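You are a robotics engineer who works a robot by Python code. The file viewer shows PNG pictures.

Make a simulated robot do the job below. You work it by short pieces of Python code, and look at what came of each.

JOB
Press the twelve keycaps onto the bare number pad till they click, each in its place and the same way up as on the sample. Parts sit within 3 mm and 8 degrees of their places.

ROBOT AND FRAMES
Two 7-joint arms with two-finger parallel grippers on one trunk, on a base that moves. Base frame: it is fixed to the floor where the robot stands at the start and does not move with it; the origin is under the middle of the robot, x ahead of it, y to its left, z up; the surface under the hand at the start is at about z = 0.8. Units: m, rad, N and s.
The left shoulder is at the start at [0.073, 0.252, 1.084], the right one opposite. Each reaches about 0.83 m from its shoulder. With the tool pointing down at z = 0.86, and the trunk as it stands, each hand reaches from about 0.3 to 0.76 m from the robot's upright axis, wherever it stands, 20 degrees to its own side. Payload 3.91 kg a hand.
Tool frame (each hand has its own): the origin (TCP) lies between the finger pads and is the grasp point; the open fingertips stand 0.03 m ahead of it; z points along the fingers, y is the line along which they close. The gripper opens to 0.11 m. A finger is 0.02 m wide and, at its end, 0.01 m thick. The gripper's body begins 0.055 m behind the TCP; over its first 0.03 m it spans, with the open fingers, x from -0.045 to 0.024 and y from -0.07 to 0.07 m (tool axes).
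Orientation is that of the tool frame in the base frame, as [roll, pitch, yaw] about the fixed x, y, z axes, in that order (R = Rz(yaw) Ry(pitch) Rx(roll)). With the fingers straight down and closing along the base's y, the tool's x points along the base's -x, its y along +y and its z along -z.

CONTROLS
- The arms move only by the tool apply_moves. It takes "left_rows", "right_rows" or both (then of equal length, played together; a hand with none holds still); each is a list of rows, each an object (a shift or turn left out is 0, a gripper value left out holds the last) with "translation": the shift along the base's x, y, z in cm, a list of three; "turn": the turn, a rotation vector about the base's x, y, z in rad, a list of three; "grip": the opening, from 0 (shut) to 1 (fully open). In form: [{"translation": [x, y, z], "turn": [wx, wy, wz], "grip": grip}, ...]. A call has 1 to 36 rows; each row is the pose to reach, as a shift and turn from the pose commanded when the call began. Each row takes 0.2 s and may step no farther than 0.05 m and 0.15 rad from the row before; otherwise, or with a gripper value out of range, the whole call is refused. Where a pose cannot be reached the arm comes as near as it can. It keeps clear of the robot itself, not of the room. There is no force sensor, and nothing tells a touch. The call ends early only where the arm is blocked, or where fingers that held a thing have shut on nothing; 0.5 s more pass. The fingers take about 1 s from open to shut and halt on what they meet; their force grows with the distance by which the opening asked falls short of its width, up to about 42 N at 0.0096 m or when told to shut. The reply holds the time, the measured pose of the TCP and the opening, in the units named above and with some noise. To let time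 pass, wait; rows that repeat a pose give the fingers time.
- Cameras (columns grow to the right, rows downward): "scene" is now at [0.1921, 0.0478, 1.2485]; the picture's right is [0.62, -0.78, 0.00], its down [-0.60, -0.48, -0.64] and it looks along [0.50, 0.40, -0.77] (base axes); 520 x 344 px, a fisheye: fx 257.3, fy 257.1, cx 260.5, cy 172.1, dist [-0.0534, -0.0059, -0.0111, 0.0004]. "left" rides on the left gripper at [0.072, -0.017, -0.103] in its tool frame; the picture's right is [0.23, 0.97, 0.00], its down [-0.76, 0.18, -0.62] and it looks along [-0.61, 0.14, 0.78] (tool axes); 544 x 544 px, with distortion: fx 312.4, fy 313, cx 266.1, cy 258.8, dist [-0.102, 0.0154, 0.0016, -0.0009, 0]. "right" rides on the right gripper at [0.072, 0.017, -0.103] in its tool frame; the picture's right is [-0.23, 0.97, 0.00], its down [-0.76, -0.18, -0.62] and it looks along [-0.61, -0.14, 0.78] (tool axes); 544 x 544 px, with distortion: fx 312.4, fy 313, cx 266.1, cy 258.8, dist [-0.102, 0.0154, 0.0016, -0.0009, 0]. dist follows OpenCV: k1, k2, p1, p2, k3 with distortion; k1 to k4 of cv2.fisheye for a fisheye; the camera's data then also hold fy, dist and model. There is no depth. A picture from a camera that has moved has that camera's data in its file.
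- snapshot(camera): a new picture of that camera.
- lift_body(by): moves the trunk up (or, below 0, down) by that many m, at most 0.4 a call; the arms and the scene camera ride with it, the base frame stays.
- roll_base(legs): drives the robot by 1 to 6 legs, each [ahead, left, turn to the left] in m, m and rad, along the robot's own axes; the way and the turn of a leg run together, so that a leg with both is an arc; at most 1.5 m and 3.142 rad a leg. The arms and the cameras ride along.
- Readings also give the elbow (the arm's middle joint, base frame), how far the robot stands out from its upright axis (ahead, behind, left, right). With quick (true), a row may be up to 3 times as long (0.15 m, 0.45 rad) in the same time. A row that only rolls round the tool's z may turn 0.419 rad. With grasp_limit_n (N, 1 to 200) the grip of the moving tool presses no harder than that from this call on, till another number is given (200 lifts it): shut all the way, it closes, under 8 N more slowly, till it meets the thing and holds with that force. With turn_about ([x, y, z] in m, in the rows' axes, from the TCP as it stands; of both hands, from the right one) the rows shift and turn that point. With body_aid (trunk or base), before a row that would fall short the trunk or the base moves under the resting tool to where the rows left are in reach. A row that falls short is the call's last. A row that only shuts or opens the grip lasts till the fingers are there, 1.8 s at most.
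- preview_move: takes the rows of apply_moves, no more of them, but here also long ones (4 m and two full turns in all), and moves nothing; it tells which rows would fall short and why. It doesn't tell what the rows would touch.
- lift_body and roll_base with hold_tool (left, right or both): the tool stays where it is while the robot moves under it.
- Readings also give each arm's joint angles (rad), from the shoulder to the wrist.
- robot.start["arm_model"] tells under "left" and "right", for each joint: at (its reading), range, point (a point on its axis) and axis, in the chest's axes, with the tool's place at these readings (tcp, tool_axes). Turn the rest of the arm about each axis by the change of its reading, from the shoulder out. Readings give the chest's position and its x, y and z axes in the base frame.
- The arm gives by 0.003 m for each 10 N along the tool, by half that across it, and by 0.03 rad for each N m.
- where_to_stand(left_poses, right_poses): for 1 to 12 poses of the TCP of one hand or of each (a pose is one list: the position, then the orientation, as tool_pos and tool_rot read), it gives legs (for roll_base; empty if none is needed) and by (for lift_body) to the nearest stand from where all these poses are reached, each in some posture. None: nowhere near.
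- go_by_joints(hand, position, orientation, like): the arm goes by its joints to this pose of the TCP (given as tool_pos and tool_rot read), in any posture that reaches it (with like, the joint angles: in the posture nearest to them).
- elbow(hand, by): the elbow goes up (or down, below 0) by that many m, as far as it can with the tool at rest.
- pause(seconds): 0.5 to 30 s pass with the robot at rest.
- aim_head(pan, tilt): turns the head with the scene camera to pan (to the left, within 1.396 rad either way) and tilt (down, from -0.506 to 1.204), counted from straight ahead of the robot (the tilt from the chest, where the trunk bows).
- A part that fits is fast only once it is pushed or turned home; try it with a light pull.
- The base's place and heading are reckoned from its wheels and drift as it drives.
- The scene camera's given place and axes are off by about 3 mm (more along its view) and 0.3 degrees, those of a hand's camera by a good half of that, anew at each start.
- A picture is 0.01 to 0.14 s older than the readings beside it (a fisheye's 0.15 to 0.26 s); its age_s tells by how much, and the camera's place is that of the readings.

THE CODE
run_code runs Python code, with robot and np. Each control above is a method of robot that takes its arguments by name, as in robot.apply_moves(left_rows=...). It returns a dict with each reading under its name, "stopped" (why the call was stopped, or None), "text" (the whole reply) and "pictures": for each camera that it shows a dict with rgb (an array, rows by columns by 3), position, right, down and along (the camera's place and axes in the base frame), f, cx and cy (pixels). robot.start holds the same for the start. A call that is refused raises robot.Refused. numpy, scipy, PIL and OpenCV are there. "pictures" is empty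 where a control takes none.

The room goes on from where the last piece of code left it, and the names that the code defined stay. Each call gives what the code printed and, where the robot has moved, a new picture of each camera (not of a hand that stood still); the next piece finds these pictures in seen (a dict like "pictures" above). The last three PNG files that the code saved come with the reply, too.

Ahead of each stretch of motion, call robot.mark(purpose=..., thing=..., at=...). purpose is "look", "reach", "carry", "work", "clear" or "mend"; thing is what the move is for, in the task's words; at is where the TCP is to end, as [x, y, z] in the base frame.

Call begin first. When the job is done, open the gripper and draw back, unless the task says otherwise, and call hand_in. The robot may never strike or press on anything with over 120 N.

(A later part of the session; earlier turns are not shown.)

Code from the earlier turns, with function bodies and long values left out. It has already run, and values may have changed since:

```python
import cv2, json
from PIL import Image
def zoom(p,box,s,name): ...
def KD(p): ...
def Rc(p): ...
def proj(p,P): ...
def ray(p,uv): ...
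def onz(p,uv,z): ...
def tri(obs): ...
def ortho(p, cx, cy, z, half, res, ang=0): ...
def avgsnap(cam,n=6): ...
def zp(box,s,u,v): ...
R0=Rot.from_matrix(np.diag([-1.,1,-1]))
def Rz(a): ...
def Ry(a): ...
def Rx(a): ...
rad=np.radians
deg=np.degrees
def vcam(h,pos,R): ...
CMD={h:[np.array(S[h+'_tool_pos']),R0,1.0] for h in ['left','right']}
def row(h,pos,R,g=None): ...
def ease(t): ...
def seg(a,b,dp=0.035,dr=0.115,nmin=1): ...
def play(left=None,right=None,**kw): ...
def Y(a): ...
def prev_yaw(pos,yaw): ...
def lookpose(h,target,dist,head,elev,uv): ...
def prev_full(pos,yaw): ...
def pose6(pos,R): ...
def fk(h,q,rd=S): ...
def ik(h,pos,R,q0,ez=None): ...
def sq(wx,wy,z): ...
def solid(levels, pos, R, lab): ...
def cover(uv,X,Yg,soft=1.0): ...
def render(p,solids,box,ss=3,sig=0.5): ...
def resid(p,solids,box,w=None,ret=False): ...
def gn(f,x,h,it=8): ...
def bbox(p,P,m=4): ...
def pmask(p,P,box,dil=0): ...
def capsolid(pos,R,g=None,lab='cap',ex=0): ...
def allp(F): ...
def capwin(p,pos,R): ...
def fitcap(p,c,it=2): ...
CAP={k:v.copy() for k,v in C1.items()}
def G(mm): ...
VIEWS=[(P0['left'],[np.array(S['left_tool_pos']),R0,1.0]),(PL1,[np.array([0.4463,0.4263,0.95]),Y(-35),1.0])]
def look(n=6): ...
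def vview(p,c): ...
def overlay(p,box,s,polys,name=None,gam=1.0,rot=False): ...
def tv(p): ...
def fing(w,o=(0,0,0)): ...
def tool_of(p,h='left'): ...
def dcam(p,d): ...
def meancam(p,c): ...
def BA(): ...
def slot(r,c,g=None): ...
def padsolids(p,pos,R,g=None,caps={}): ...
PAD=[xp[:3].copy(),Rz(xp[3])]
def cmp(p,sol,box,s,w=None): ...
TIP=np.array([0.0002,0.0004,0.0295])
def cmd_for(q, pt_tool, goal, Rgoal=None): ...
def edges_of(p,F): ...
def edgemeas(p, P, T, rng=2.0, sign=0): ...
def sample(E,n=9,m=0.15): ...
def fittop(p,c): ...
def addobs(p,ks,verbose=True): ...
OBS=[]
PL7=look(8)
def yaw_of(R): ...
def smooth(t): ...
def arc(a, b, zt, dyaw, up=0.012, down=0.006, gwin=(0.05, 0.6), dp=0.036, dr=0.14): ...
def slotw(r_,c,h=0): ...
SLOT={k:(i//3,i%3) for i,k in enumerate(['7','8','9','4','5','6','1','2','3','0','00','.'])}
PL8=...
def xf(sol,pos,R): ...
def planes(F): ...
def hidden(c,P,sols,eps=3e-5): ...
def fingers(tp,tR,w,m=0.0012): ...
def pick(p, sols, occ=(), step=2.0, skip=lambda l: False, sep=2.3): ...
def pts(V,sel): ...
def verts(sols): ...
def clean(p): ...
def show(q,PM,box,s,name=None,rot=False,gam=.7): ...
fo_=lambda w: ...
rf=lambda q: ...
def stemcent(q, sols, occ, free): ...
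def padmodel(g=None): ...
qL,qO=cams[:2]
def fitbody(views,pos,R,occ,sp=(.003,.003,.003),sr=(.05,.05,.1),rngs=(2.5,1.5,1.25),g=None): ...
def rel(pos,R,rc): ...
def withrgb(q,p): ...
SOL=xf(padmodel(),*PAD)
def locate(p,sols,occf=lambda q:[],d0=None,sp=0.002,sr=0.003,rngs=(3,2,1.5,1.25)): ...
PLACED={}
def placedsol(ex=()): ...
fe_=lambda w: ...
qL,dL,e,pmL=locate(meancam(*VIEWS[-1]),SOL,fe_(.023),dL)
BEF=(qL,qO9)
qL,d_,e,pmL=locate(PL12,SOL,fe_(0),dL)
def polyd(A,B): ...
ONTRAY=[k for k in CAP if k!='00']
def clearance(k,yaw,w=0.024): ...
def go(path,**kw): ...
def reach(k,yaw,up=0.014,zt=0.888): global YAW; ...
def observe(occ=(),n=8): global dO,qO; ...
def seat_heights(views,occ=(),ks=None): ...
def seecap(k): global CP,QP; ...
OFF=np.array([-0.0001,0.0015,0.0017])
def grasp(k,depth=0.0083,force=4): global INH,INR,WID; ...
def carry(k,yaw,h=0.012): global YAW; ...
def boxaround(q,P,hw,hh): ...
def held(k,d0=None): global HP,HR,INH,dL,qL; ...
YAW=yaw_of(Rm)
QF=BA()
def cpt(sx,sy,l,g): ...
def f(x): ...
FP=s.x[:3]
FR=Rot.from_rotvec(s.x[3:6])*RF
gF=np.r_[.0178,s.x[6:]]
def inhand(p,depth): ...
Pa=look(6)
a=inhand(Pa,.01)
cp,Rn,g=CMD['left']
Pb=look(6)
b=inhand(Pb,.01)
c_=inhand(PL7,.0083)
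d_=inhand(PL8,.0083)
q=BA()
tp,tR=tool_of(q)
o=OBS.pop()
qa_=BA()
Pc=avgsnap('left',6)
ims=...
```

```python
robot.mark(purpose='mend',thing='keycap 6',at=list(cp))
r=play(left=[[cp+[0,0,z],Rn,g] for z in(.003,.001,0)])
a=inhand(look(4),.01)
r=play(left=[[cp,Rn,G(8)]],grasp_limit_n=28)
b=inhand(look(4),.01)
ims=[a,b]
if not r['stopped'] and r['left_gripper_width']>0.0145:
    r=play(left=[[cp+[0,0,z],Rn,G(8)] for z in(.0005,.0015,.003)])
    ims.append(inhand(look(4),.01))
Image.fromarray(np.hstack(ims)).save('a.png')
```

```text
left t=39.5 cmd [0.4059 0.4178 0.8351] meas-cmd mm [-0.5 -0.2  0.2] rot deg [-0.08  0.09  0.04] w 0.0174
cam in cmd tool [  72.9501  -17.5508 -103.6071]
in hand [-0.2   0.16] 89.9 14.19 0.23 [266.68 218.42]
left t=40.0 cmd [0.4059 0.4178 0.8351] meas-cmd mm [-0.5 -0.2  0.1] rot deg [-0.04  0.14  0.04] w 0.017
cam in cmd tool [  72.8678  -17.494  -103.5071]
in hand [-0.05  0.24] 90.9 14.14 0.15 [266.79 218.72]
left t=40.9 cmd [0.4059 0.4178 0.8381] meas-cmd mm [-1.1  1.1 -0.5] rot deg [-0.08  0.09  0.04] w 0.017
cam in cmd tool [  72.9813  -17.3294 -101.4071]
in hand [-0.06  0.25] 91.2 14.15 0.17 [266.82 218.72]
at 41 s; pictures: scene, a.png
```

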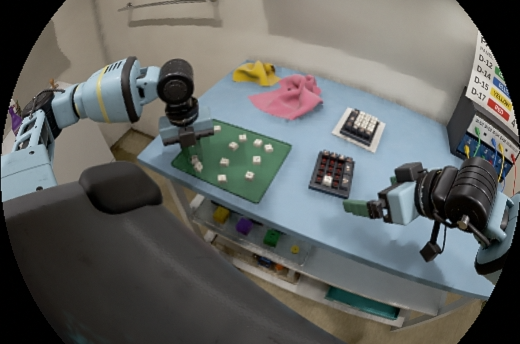

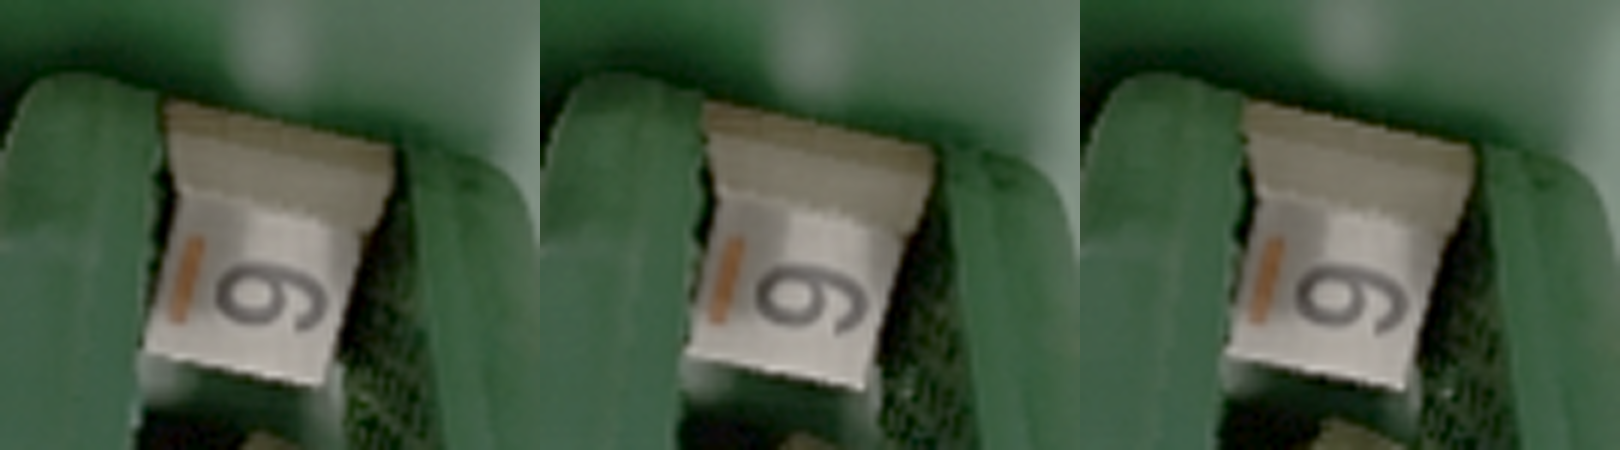

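```python
robot.mark(purpose='carry',thing='keycap 6',at=list(cp+[0,0,.012]))
r=play(left=[[cp+[0,0,z],Rn,G(8)] for z in(.006,.012)])
Pd=look(4); inhand(Pd,.01)
def vpix(p):
    q=tv(p); c=np.array([-0.0002,0.0004,-0.0195,90.]); c,e=fitcap(q,c,1); c,w,e=fittop(q,c); return proj(q,c[:3])[1]
if abs(vpix(Pd)-218.72)<0.3:
    INH=np.array([0.0,0.00025,0.0205])
    carry('6',-72.1,h=0.014); held('6'); inhand(VIEWS[-1][0],.01)
```

```text
left t=41.7 cmd [0.4059 0.4178 0.8471] meas-cmd mm [-2.5 -0.8 -1.2] rot deg [-0.04  0.14  0.04] w 0.017
cam in cmd tool [  71.6783  -17.2814 -101.4071]
in hand [-0.09  0.25] 91.4 14.14 0.2 [266.82 218.65]
left t=45.0 cmd [0.5764 0.1313 0.8696] meas-cmd mm [0.2 1.  0.4] rot deg [-0.08 -0.12  0.16] w 0.017
14 rows [1.854, 0.431, -1.244, 1.463, 1.309, -1.752, -0.29]
cam in cmd tool [  72.5725  -17.0126 -103.0581]
left [  0.3   0.3  -1.1 -12.6  -0.7  -7.3] (817, 1529, 0.18)
observer [-0.7  0.2  0.8 -0.6  0.5  0. ] (152, 453, 0.2)
predicted [-0.03  0.24 15.64] [-0.8  0.1 -0.4]
cap [-0.09  0.1  16.16] [ 2.  -1.7  0.2] 0.2 in tool [-0.15  0.19 19.98] mouth [0.24 0.48 5.17]
in hand [-0.03  0.26] 90.9 14.16 0.23 [266.83 218.77]
at 45 s; pictures: scene, left, a.png, b.png
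```

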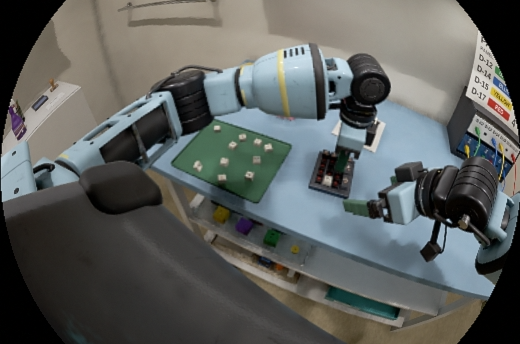

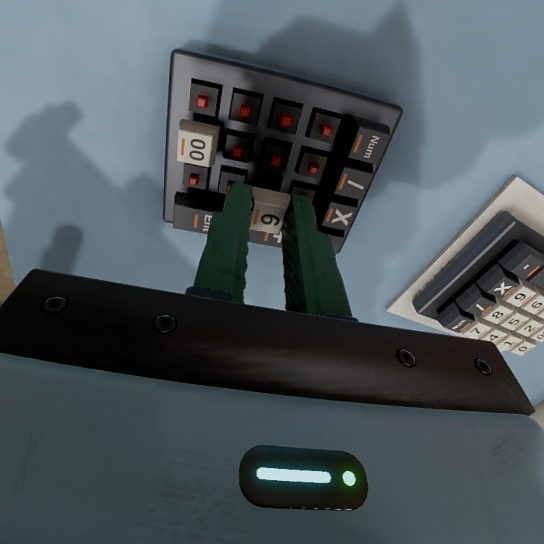

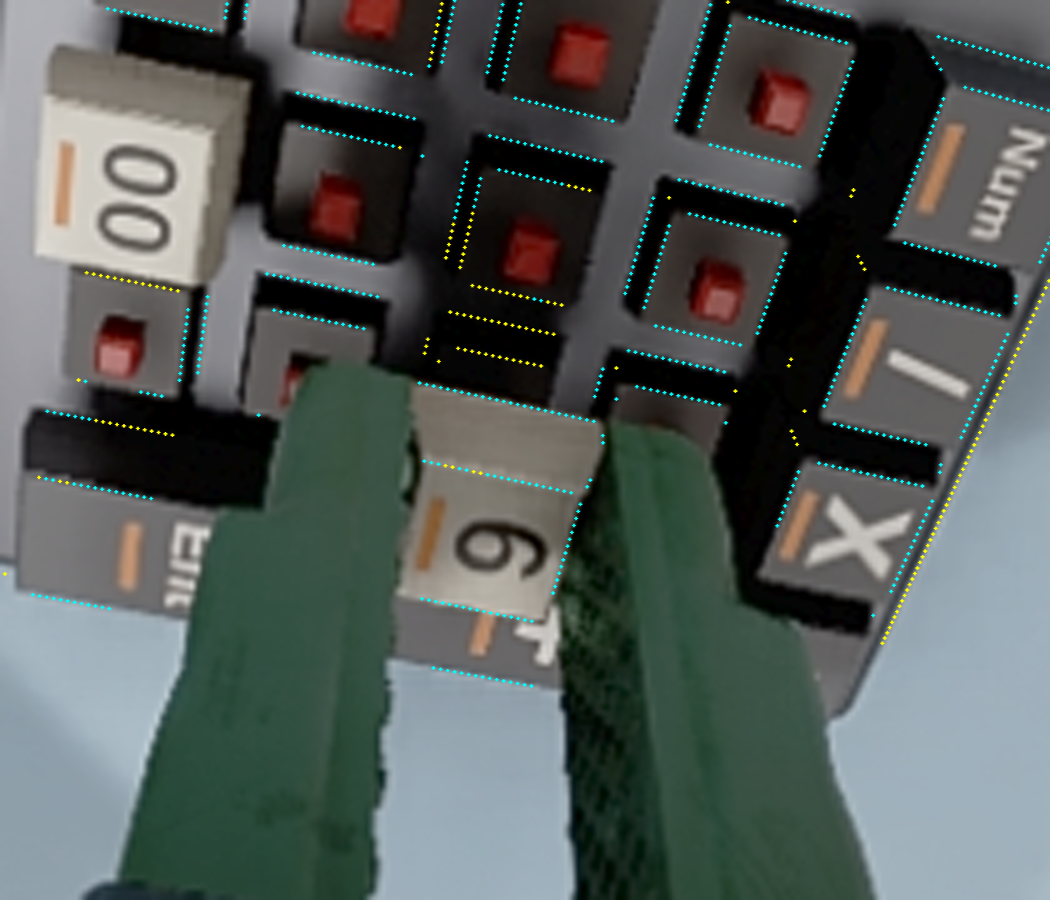

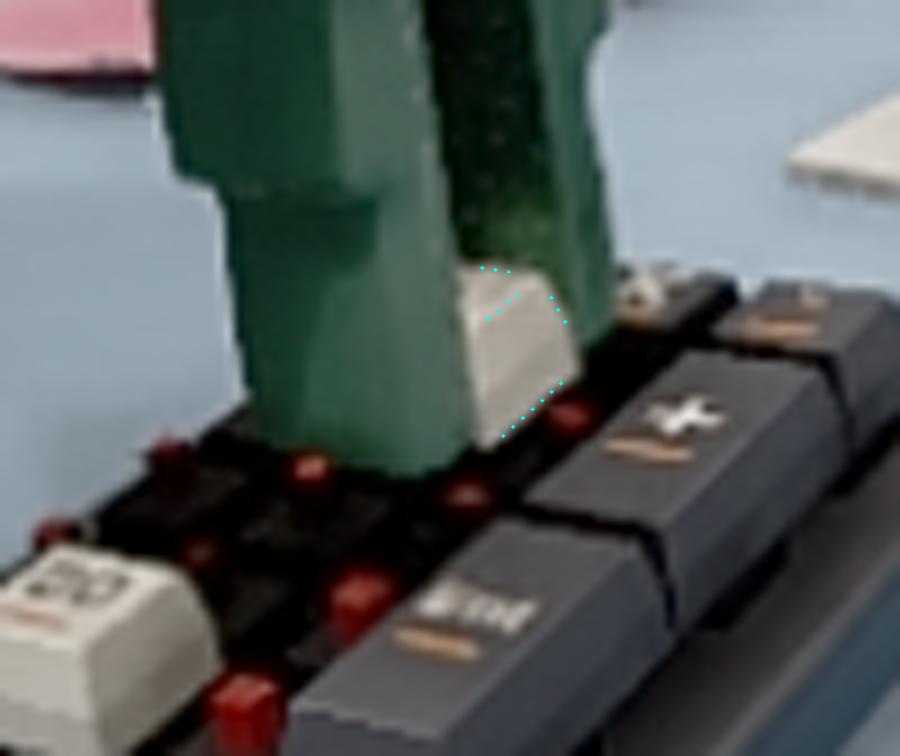

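```python
def setdown(k,tip_h=-0.004):
    global OFF,qL,dL
    depth=TIP[2]-INH[2]; goal=slotw(*SLOT[k],0.006+tip_h+depth)
    tp,tR=tool_of(qL); dy=(17.9-yaw_of(tR)+45)%90-45
    pos,Rn=cmd_for(qL,INH,goal,Rz(rad(dy))*tR if abs(dy)>0.8 else None); OFF=pos-(goal-Rn.apply(INH)); print('OFF',OFF*1e3)
    cp,cR,g=CMD['left']
    robot.mark(purpose='carry',thing='keycap '+k,at=list(pos))
    go([[np.r_[pos[:2],cp[2]+(pos[2]-cp[2])*s_],Rn,g] for s_ in(.4,.8,1)])
    up=0.0055-tip_h
    robot.mark(purpose='clear',thing='keycap '+k,at=list(pos+[0,0,up]))
    go([[pos,Rn,G(22.5)],[pos+[0,0,up*.4],Rn,G(22.5)],[pos+[0,0,up],Rn,G(22.5)]])
    PLACED[k]=(slotw(*SLOT[k],.0075),PAD[1]); look(6)
    qL,dL,e,pmL=locate(meancam(*VIEWS[-1]),SOL,fe_(.0225),dL); tp,tR=tool_of(qL); observe(fingers(tp,tR,.0225))
    pm=seat_heights([qL,qO],fingers(tp,tR,.0225,m=.0003),[k]); print('tip',rel(tp+tR.apply(TIP),tR*R0.inv(),SLOT[k]),e)
    show(qL,pm[0],(170,110,380,290),5,'a.png'); show(qO,pm[1],boxaround(qO,slotw(*SLOT[k],.004),50,42),9,'b.png',True)
    d,a=rel(*PLACED[k],SLOT[k]); return np.abs(d[:2]).max()<1.2 and d[2]<2.5 and np.abs(a).max()<5
def press(k,over=0.005):
    pos,Rn=cmd_for(qL,TIP,slotw(*SLOT[k],0.006-over)+PAD[1].apply([-0.0007,0,0])); cp=CMD['left'][0]
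    robot.mark(purpose='work',thing='keycap '+k,at=list(pos))
    r=go([[cp,Rn,0]]+[[cp+(pos-cp)*s_,Rn,0] for s_ in(.3,.55,.8,1)])
if setdown('6'): print('ready')
```

```text
OFF [0.0017 1.27   0.0544]
left t=45.9 cmd [0.5765 0.1312 0.859 ] meas-cmd mm [ 1.  -0.   0.5] rot deg [-0.08 -0.12  0.05] w 0.017
left t=47.2 cmd [0.5765 0.1312 0.8685] meas-cmd mm [-1.6  0.9  0.2] rot deg [-0.08 -0.12  0.05] w 0.0229
cam in cmd tool [  72.173   -15.8918 -104.0037]
observer [ 0.  -0.   0.2 -0.8  0.5 -0.2] (160, 457, 0.22)
6 [0.03 0.42 1.24] [-0.9  1.  -0.2] 0.29
tip (array([-0.17, -0.  ,  5.79]), array([ -0.7,  -0.5, -90.5])) (859, 1553, 0.18)
ready
at 47 s; pictures: scene, left, a.png, b.png
```

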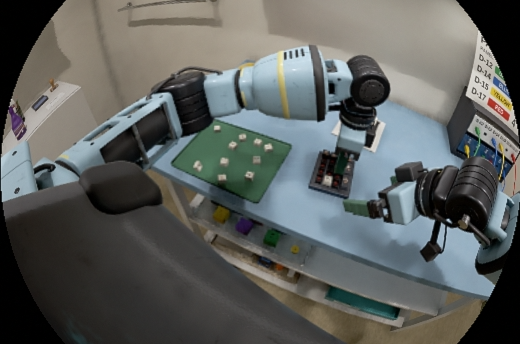

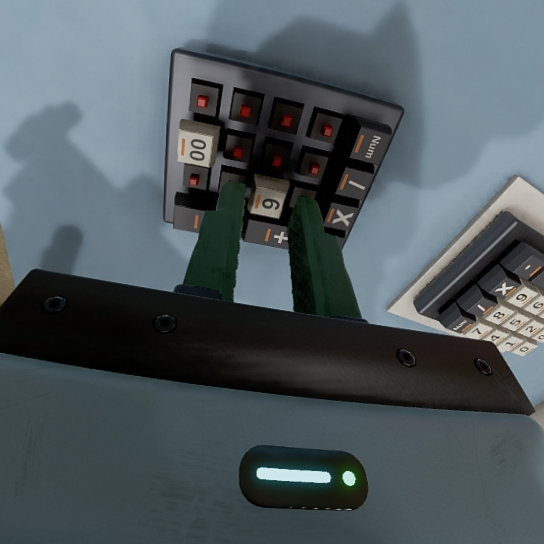

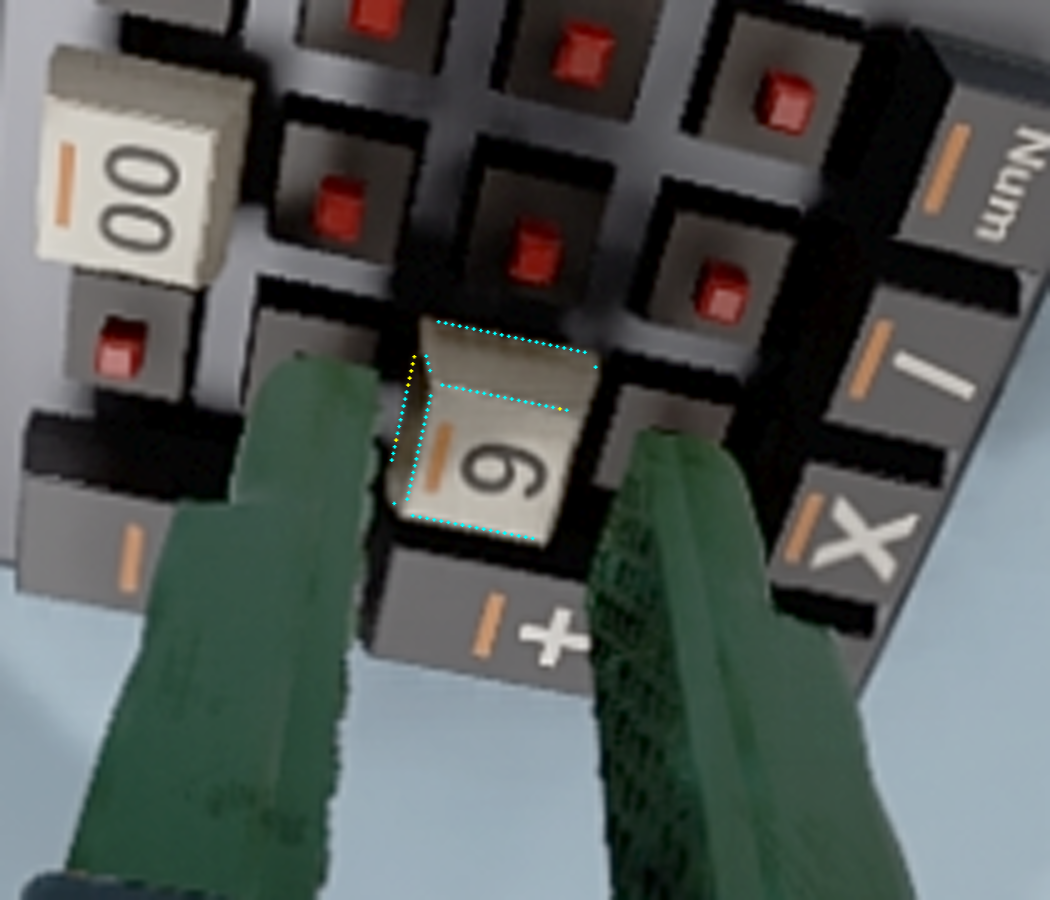

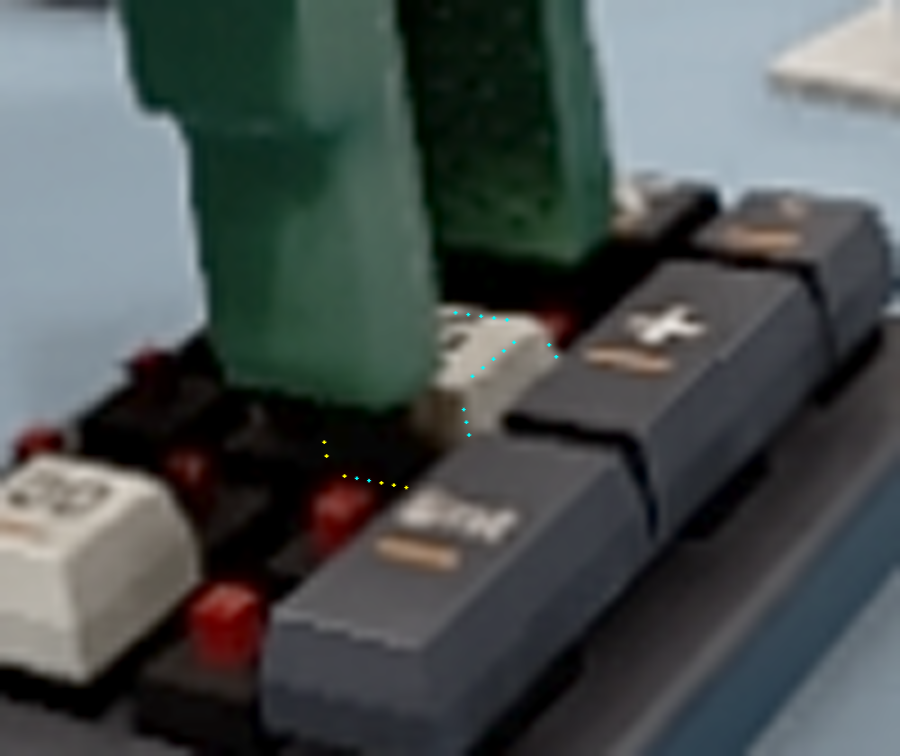

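```python
def check():
    observe(); pm=seat_heights([qO]); show(qO,pm[0],(200,125,330,220),8,'b.png',True)
press('6')
reach('.',CAP['.'][3]-90)
check(); seecap('.')
```

```text
left t=49.4 cmd [0.576  0.131  0.8577] meas-cmd mm [-0.6  0.8  5.4] rot deg [ 0.06 -0.38  0.05] w 0.0001
clearance (np.float64(13.6), '1')
left t=52.3 cmd [0.4062 0.3255 0.8537] meas-cmd mm [ 1.4  0.  -0.6] rot deg [-0.04 -0.19 -0.26] w 0.024
12 rows [1.585, 1.223, -1.114, 2.21, 1.407, -1.639, 0.234]
observer [ 0.1 -0.1 -0.1 -0.2 -0.  -0.2] (209, 499, 0.12)
00 [-0.   -0.01  0.02] [ 0.  -0.1  0. ] 0.19
6 [-0.02  0.02  0.19] [ 0.  -0.1 -0. ] 0.14
cam in cmd tool [  72.3042  -17.2704 -101.8538]
2:d0.18 a-0.6 w15.01 e0.24 | .:d0.10 a0.7 w14.54 e0.32
z 0.8152527588132149 rms 0.6458039942121578 last d [-0.3  0.  -0.3  1.1 -0.6 -6.5]
tip-cap mm [-0.4  0.1  8.2] [ 0.4063  0.3253  0.8153 49.9502] 14.51 0.32 dyaw 0.79
at 52 s; pictures: scene, left, b.png, a.png
```

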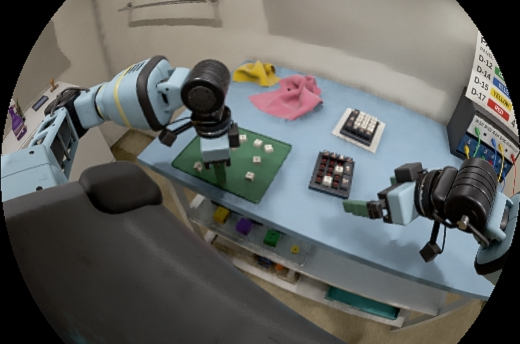

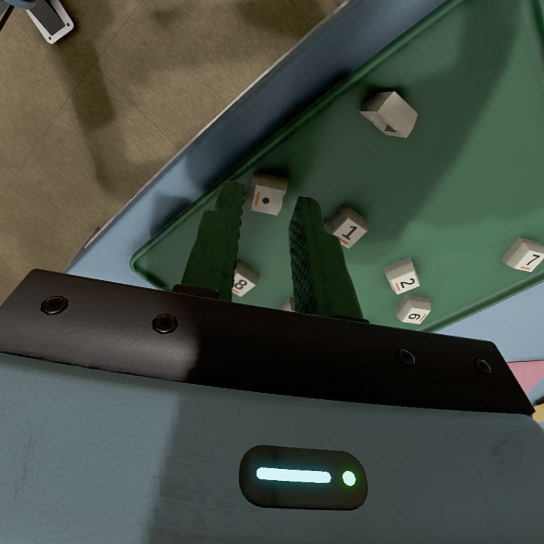

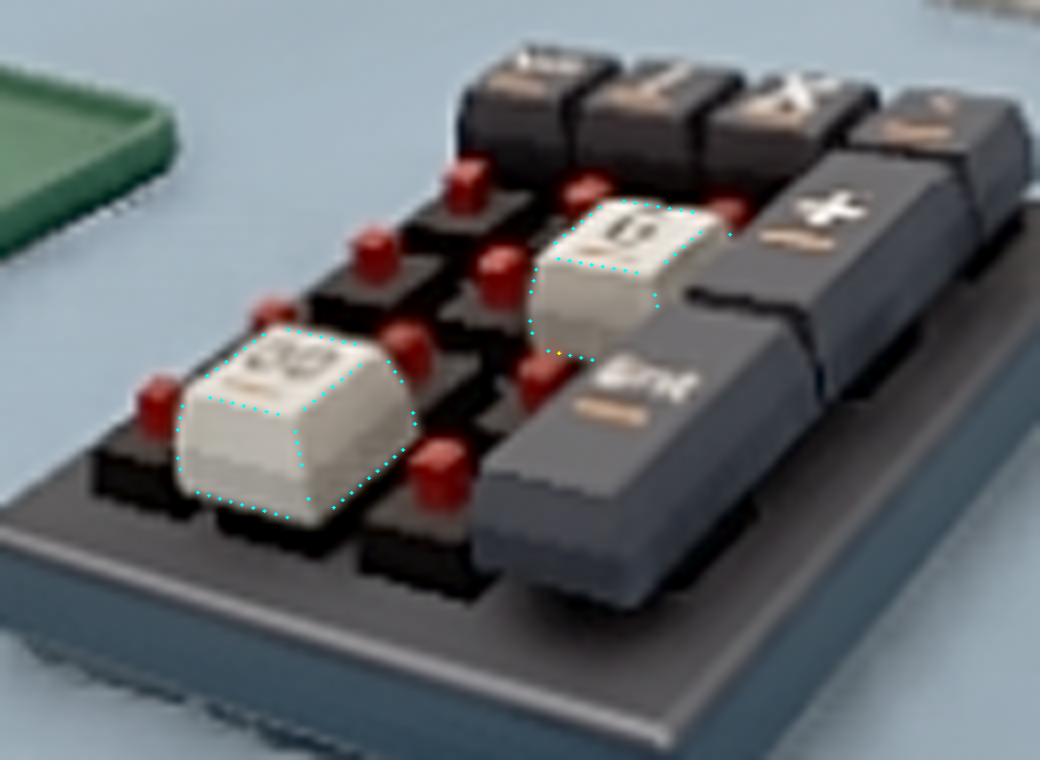

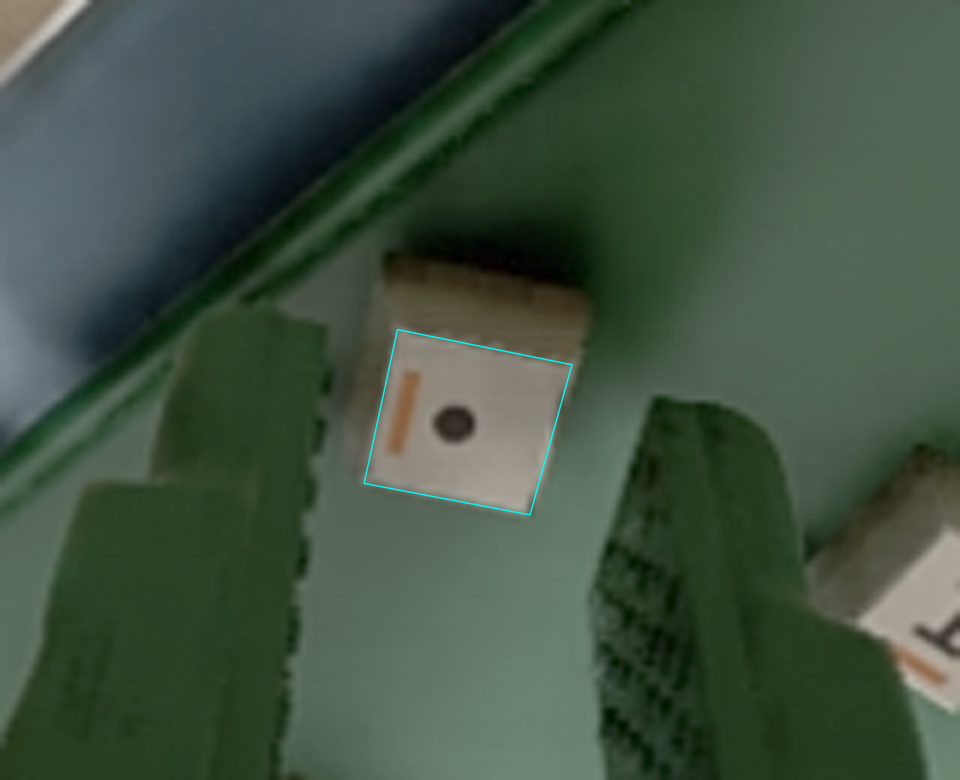

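```python
def o_draw(p,c,z,half,res,polys):
    im=ortho(p,c[0],c[1],z,half,res); im=(255*(im/255.)**.7).astype(np.uint8); n=im.shape[0]
    for P in polys:
        u=np.c_[(c[1]-P[:,1])/res,(c[0]-P[:,0])/res]+(n-1)/2
        cv2.polylines(im,[(u*16).round().astype(np.int32)],True,(0,255,255),1,cv2.LINE_AA,4)
    return im
def fpoly(c,yaw,w): return [Rz(rad(yaw)).apply(sq(.020,.010,0)+[0,s_*(w/2+.005),0])+c[:3] for s_ in(1,-1)]
Image.fromarray(np.hstack([o_draw(p_,CP,0.807,0.04,0.00015,fpoly(CP,YAW,.024)) for p_ in(QP,QF,OBS[1][0])])).save('a.png')
```

```text
at 52 s; pictures: a.png
```

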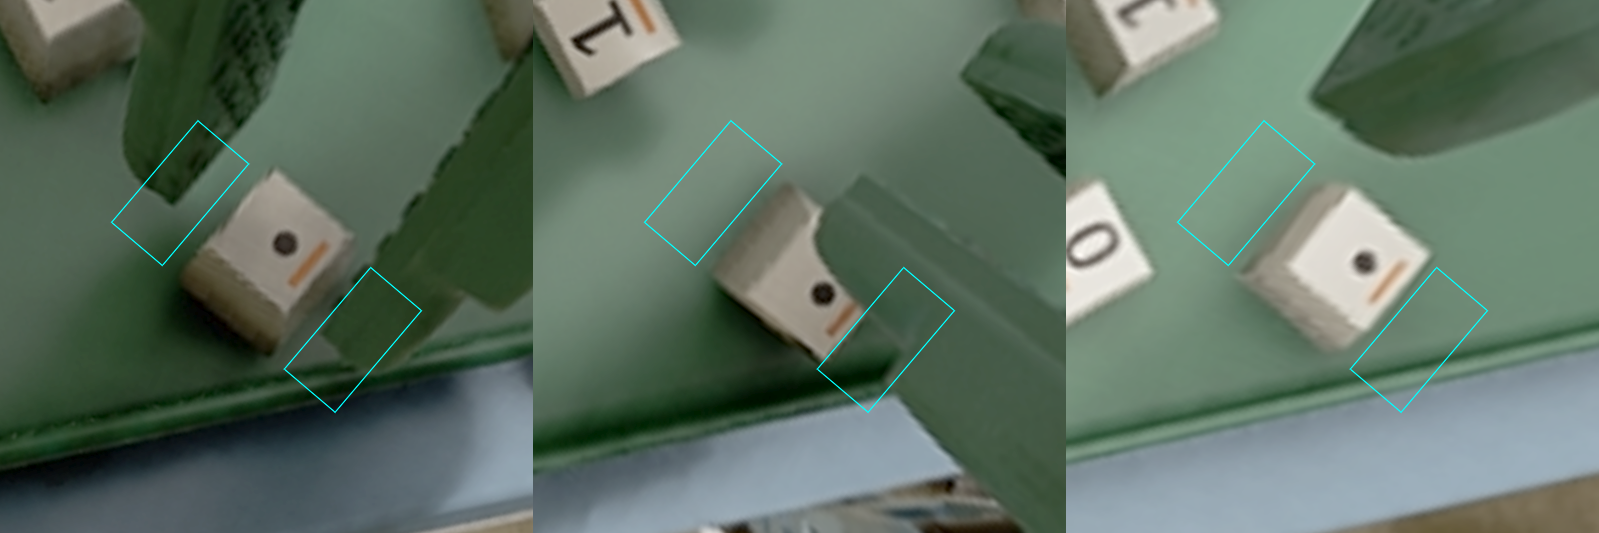

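```python
def grasp(k,depth=0.0098,force=28,shift=None):
    global INH,WID
    tp,tR=tool_of(QP); dy=(CP[3]-yaw_of(tR)+45)%90-45
    pos,Rn=cmd_for(QP,TIP,CP[:3]-[0,0,depth],Rz(rad(dy))*tR if abs(dy)>1.0 else None)
    cp,cR,g=CMD['left']
    if shift is None: path=[[np.r_[pos[:2],cp[2]+(pos[2]-cp[2])*s_],Rn,g] for s_ in(.35,.75,.95,1)]
    else:
        mid=pos+[0,0,depth-0.0048]; pos=pos+shift; g2=G(21)
        path=[[(cp+mid)/2,Rn,g],[mid,Rn,g],[mid+shift*.5,Rn,g2],[mid+shift,Rn,g2],[mid+shift-[0,0,.001],Rn,g2],[pos+[0,0,.001],Rn,g2],[pos,Rn,g2]]
    robot.mark(purpose='reach',thing='keycap '+k,at=list(pos))
    go(path)
    r=go([[pos,Rn,G(8)]],grasp_limit_n=force); WID=r['left_gripper_width']
    INH=TIP-[0.0003,0.0001,depth-.0003]; ONTRAY.remove(k)
    return WID
def liftcheck(k):
    cp,Rn,g=CMD['left']; pa=look(3); a=inhand(pa,.01)
    robot.mark(purpose='carry',thing='keycap '+k,at=list(cp+[0,0,.004]))
    r=go([[cp+[0,0,z],Rn,g] for z in(.0015,.004)]); pb=look(3); b=inhand(pb,.01)
    Image.fromarray(np.hstack([a,b])).save('c.png')
    return abs(vpix(pa)-vpix(pb))<0.5
w=grasp('.',shift=Rz(rad(CP[3])).apply([0.008,0,0]))
if 0.0165<w<0.0178 and liftcheck('.'):
    carry('.',-72.1,h=0.015); held('.')
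```

```text
left t=54.0 cmd [0.4117 0.3314 0.8357] meas-cmd mm [-0.  -0.2 -0. ] rot deg [-0.04 -0.19 -0.26] w 0.0211
left t=54.7 cmd [0.4117 0.3314 0.8357] meas-cmd mm [-0.  -0.2 -0. ] rot deg [-0.04 -0.19 -0.26] w 0.017
cam in cmd tool [  71.9361  -15.8949 -103.5589]
in hand [-1.43  0.11] 90.2 14.23 0.17 [267.2  216.12]
left t=55.4 cmd [0.4117 0.3314 0.8397] meas-cmd mm [0.1 0.2 0.6] rot deg [-0.04 -0.19 -0.26] w 0.017
cam in cmd tool [  72.7212  -16.8241 -103.2589]
in hand [-1.4  0.1] 89.9 14.24 0.19 [267.18 216.17]
left t=58.0 cmd [0.5402 0.1194 0.8685] meas-cmd mm [-1.2 -2.  -0.8] rot deg [ 0.03 -0.09  0.27] w 0.017
11 rows [1.862, 0.469, -1.299, 1.621, 1.354, -1.735, -0.148]
cam in cmd tool [  72.6027  -18.228  -103.9037]
left [-0.1 -1.5 -0.6 -5.8 -1.  -3.9] (940, 1463, 0.1)
observer [-0.1  0.4  0.1  0.   0.5 -0.3] (153, 469, 0.19)
predicted [-1.1  -0.71 15.52] [-0.4  0.1 -0. ]
cap [-1.13  0.21 15.07] [ 2.6 -0.9  0.6] 0.14 in tool [ 0.83  0.27 20.44] mouth [-0.95  0.71  4.08]
at 58 s; pictures: scene, left, c.png, a.png, b.png
```

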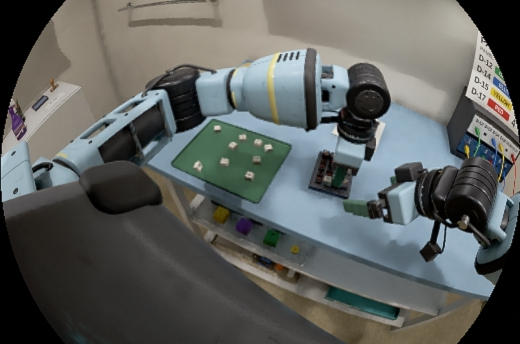

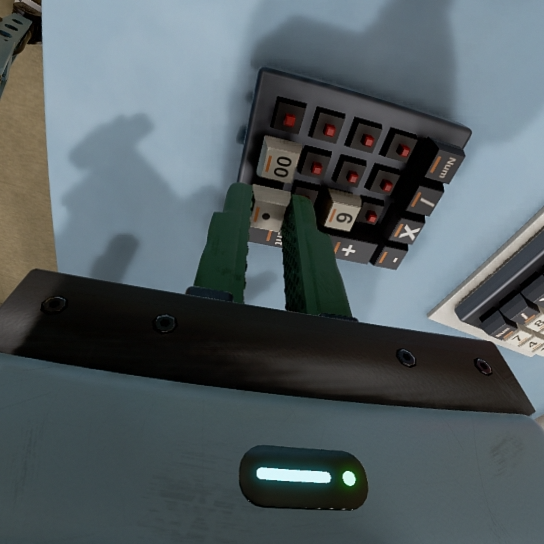

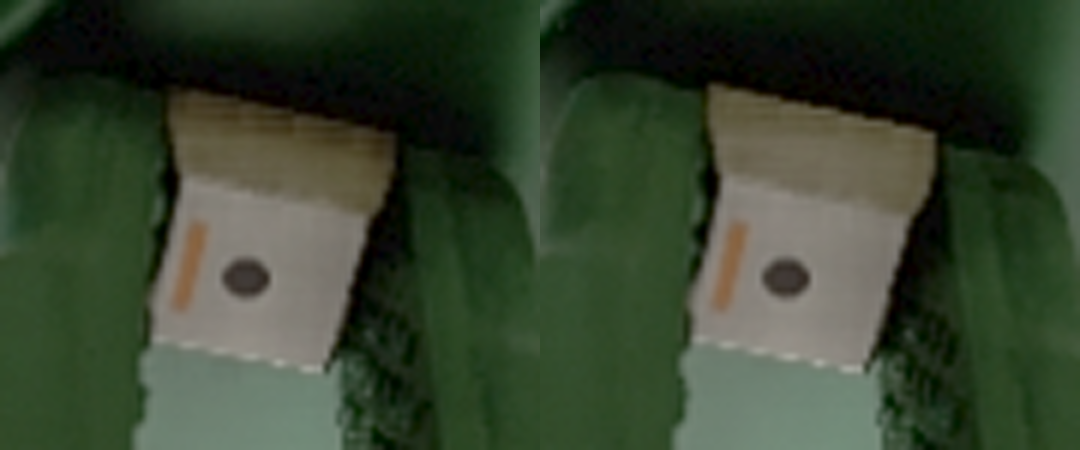

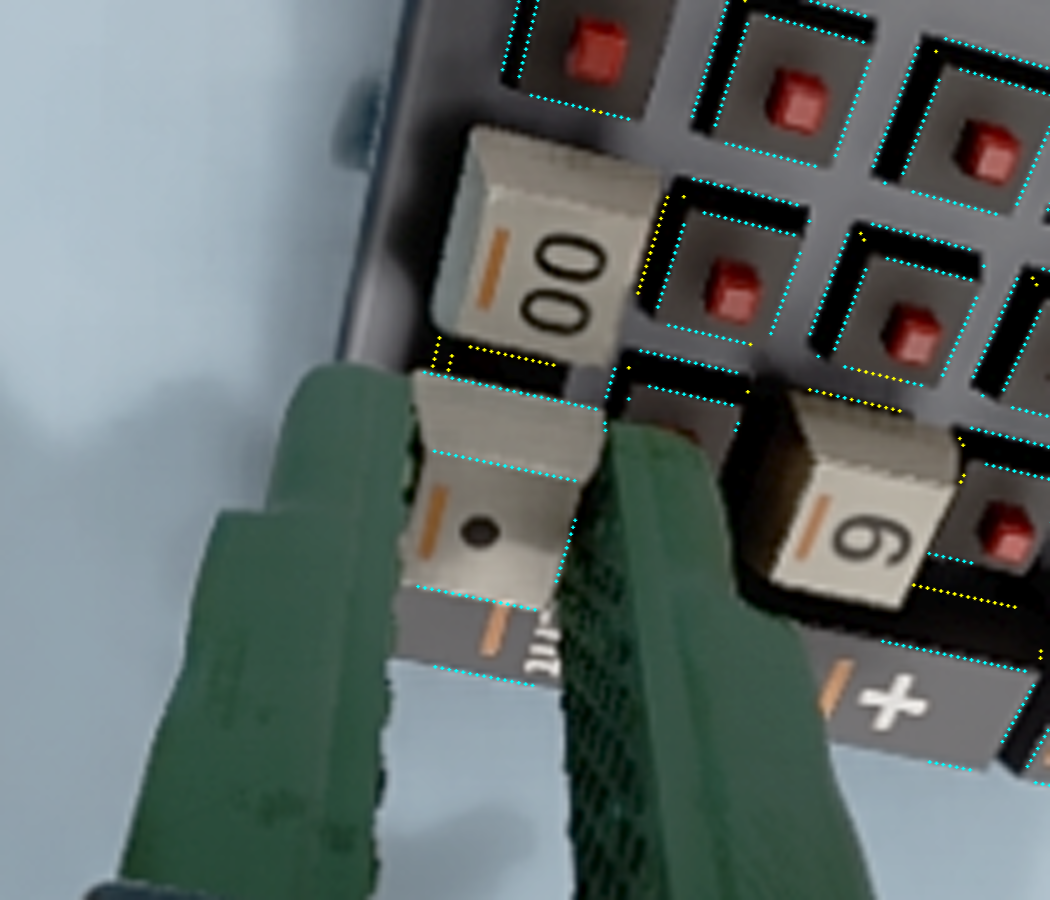

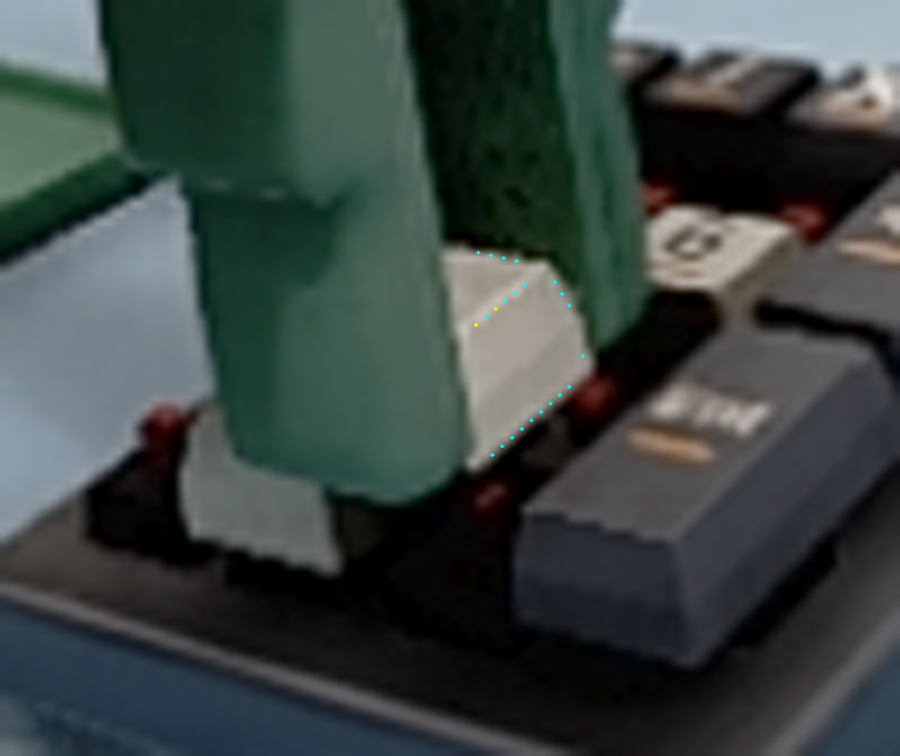

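```python
if setdown('.',-0.003):
    press('.')
    reach('5',CAP['5'][3]-90-0.3)
    check(); seecap('5')
```

```text
OFF [ 0.8262  2.2865 -0.4565]
left t=58.9 cmd [0.5413 0.1196 0.8595] meas-cmd mm [-1.2 -0.4 -0.6] rot deg [-0.1  -0.07  0.27] w 0.017
left t=60.3 cmd [0.5413 0.1196 0.868 ] meas-cmd mm [-1.2  1.1  0.1] rot deg [-0.04 -0.05 -0.07] w 0.0231
cam in cmd tool [  72.5122  -18.0897 -102.6145]
observer [ 0.  -0.1  0.  -0.1  0.   0.2] (161, 472, 0.19)
. [0.15 0.06 1.04] [-2.2  1.4  0.5] 0.2
tip (array([0.34, 0.21, 5.34]), array([ -0.4,  -0.4, -90.5])) (978, 1568, 0.11)
left t=62.1 cmd [0.5404 0.119  0.8576] meas-cmd mm [-0.5  0.7  5.8] rot deg [-0.1  -0.25 -0.13] w 0.0
clearance (np.float64(17.1), '4')
left t=64.9 cmd [0.4964 0.3011 0.8538] meas-cmd mm [-0.6 -0.6 -0.4] rot deg [-0.   -0.23 -0.06] w 0.0241
12 rows [1.808, 0.99, -1.304, 1.878, 1.415, -1.63, -1.58]
observer [ 0.2 -0.2 -0.1  0.1 -0.2  0.1] (207, 497, 0.12)
00 [-0.02  0.01  0.08] [ 0.  -0.1  0. ] 0.18
6 [-0.01  0.01  0.16] [ 0.  -0.1 -0. ] 0.11
. [ 0.01 -0.02  0.16] [-0.  -0.1  0.1] 0.18
cam in cmd tool [  72.3973  -16.5853 -103.0472]
3:d0.19 a-0.5 w14.72 e0.16 | 4:d0.13 a0.4 w14.70 e0.31 | 2:d0.24 a0.3 w15.20 e0.27 | 5:d0.14 a0.1 w14.80 e0.34 | 1:d0.12 a-0.2 w14.85 e0.18
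z 0.815583401896565 rms 0.6943196689884247 last d [ 0.2 -0.  -1.  -2.4  2.4 -0.4]
tip-cap mm [ 0.6 -0.8  8. ] [  0.4962   0.3013   0.8156 -49.4425] 14.7 0.35 dyaw 0.52
at 65 s; pictures: scene, left, b.png, a.png
```

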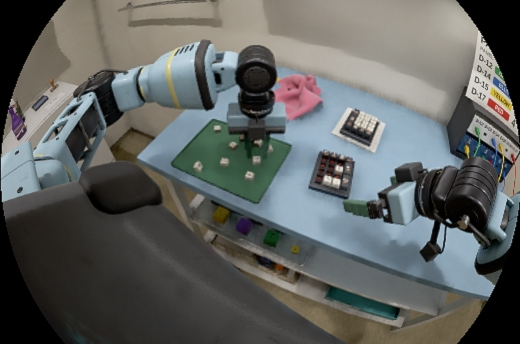

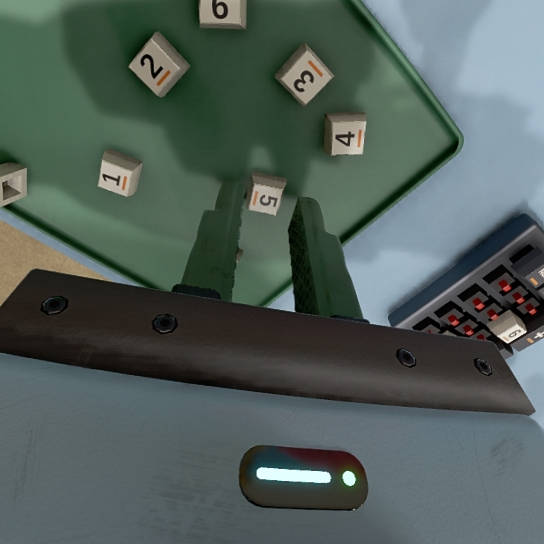

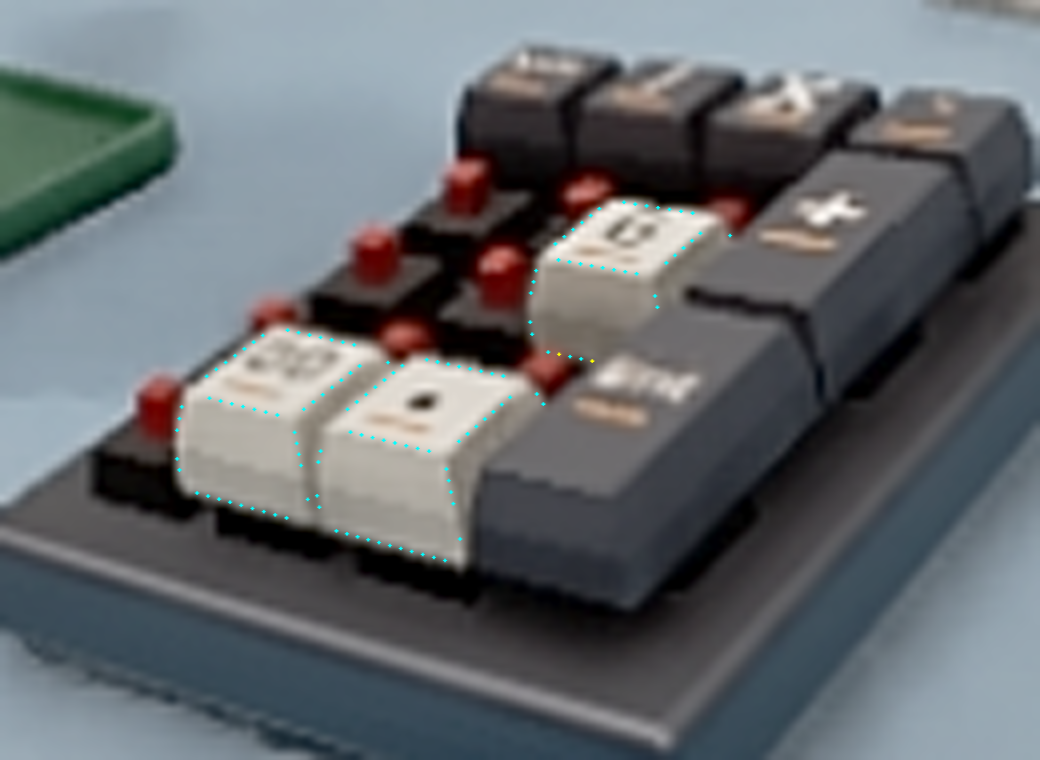

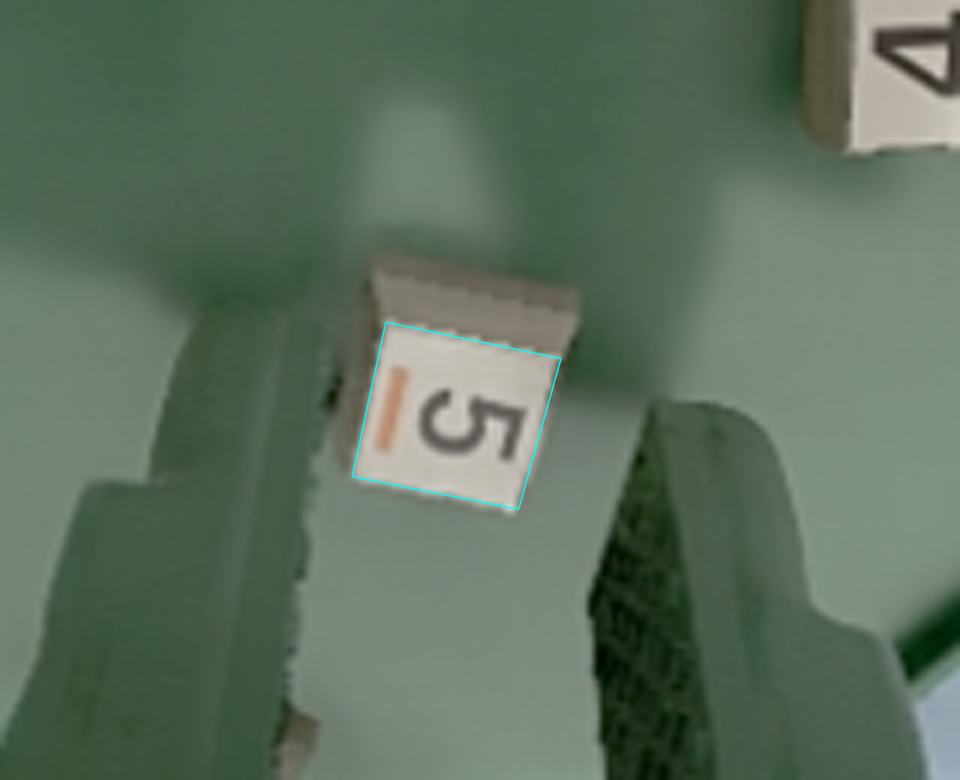

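```python
def fetch(k,yaw,h=0.015,**kw):
    w=grasp(k,**kw)
    if 0.0165<w<0.0178 and liftcheck(k):
        carry(k,yaw,h=h); held(k)
OFF=np.array([0,0.0013,-0.0003])
fetch('5',-72.1,depth=0.0102)
```

```text
left t=65.8 cmd [0.4958 0.3019 0.8355] meas-cmd mm [-1.9  0.3  1.3] rot deg [-0.   -0.23  0.06] w 0.0241
left t=66.6 cmd [0.4958 0.3019 0.8355] meas-cmd mm [-0.8 -0.1 -0.1] rot deg [-0.   -0.23  0.06] w 0.0169
cam in cmd tool [  71.6563  -16.6951 -104.3529]
in hand [-1.3  0.1] 89.9 14.28 0.4 [267.12 216.36]
left t=67.3 cmd [0.4958 0.3019 0.8395] meas-cmd mm [-0.  -0.4 -0.4] rot deg [-0.   -0.23  0.06] w 0.0169
cam in cmd tool [  73.1013  -16.3915 -103.8529]
in hand [-1.21  0.09] 89.3 14.21 0.4 [267.06 216.52]
left t=70.3 cmd [0.5706 0.1493 0.8677] meas-cmd mm [-1.6 -0.3 -0.4] rot deg [-0.08  0.07 -0.13] w 0.0169
12 rows [1.881, 0.496, -1.3, 1.511, 1.36, -1.714, -0.286]
cam in cmd tool [  72.205   -17.204  -104.6581]
left [-0.1 -0.7 -0.8 -4.7  0.8 -7.1] (447, 1069, 0.2)
observer [-0.2  0.1  0.   0.  -0.1  0.3] (182, 478, 0.18)
predicted [-1.04 -0.26 15.44] [-0.4  0.2 -0.5]
cap [-1.17  0.18 14.48] [ 2.8 -1.2 -0.1] 0.13 in tool [ 0.35  0.17 20.56] mouth [-0.94  0.73  3.5 ]
at 70 s; pictures: scene, left, c.png, a.png, b.png
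```

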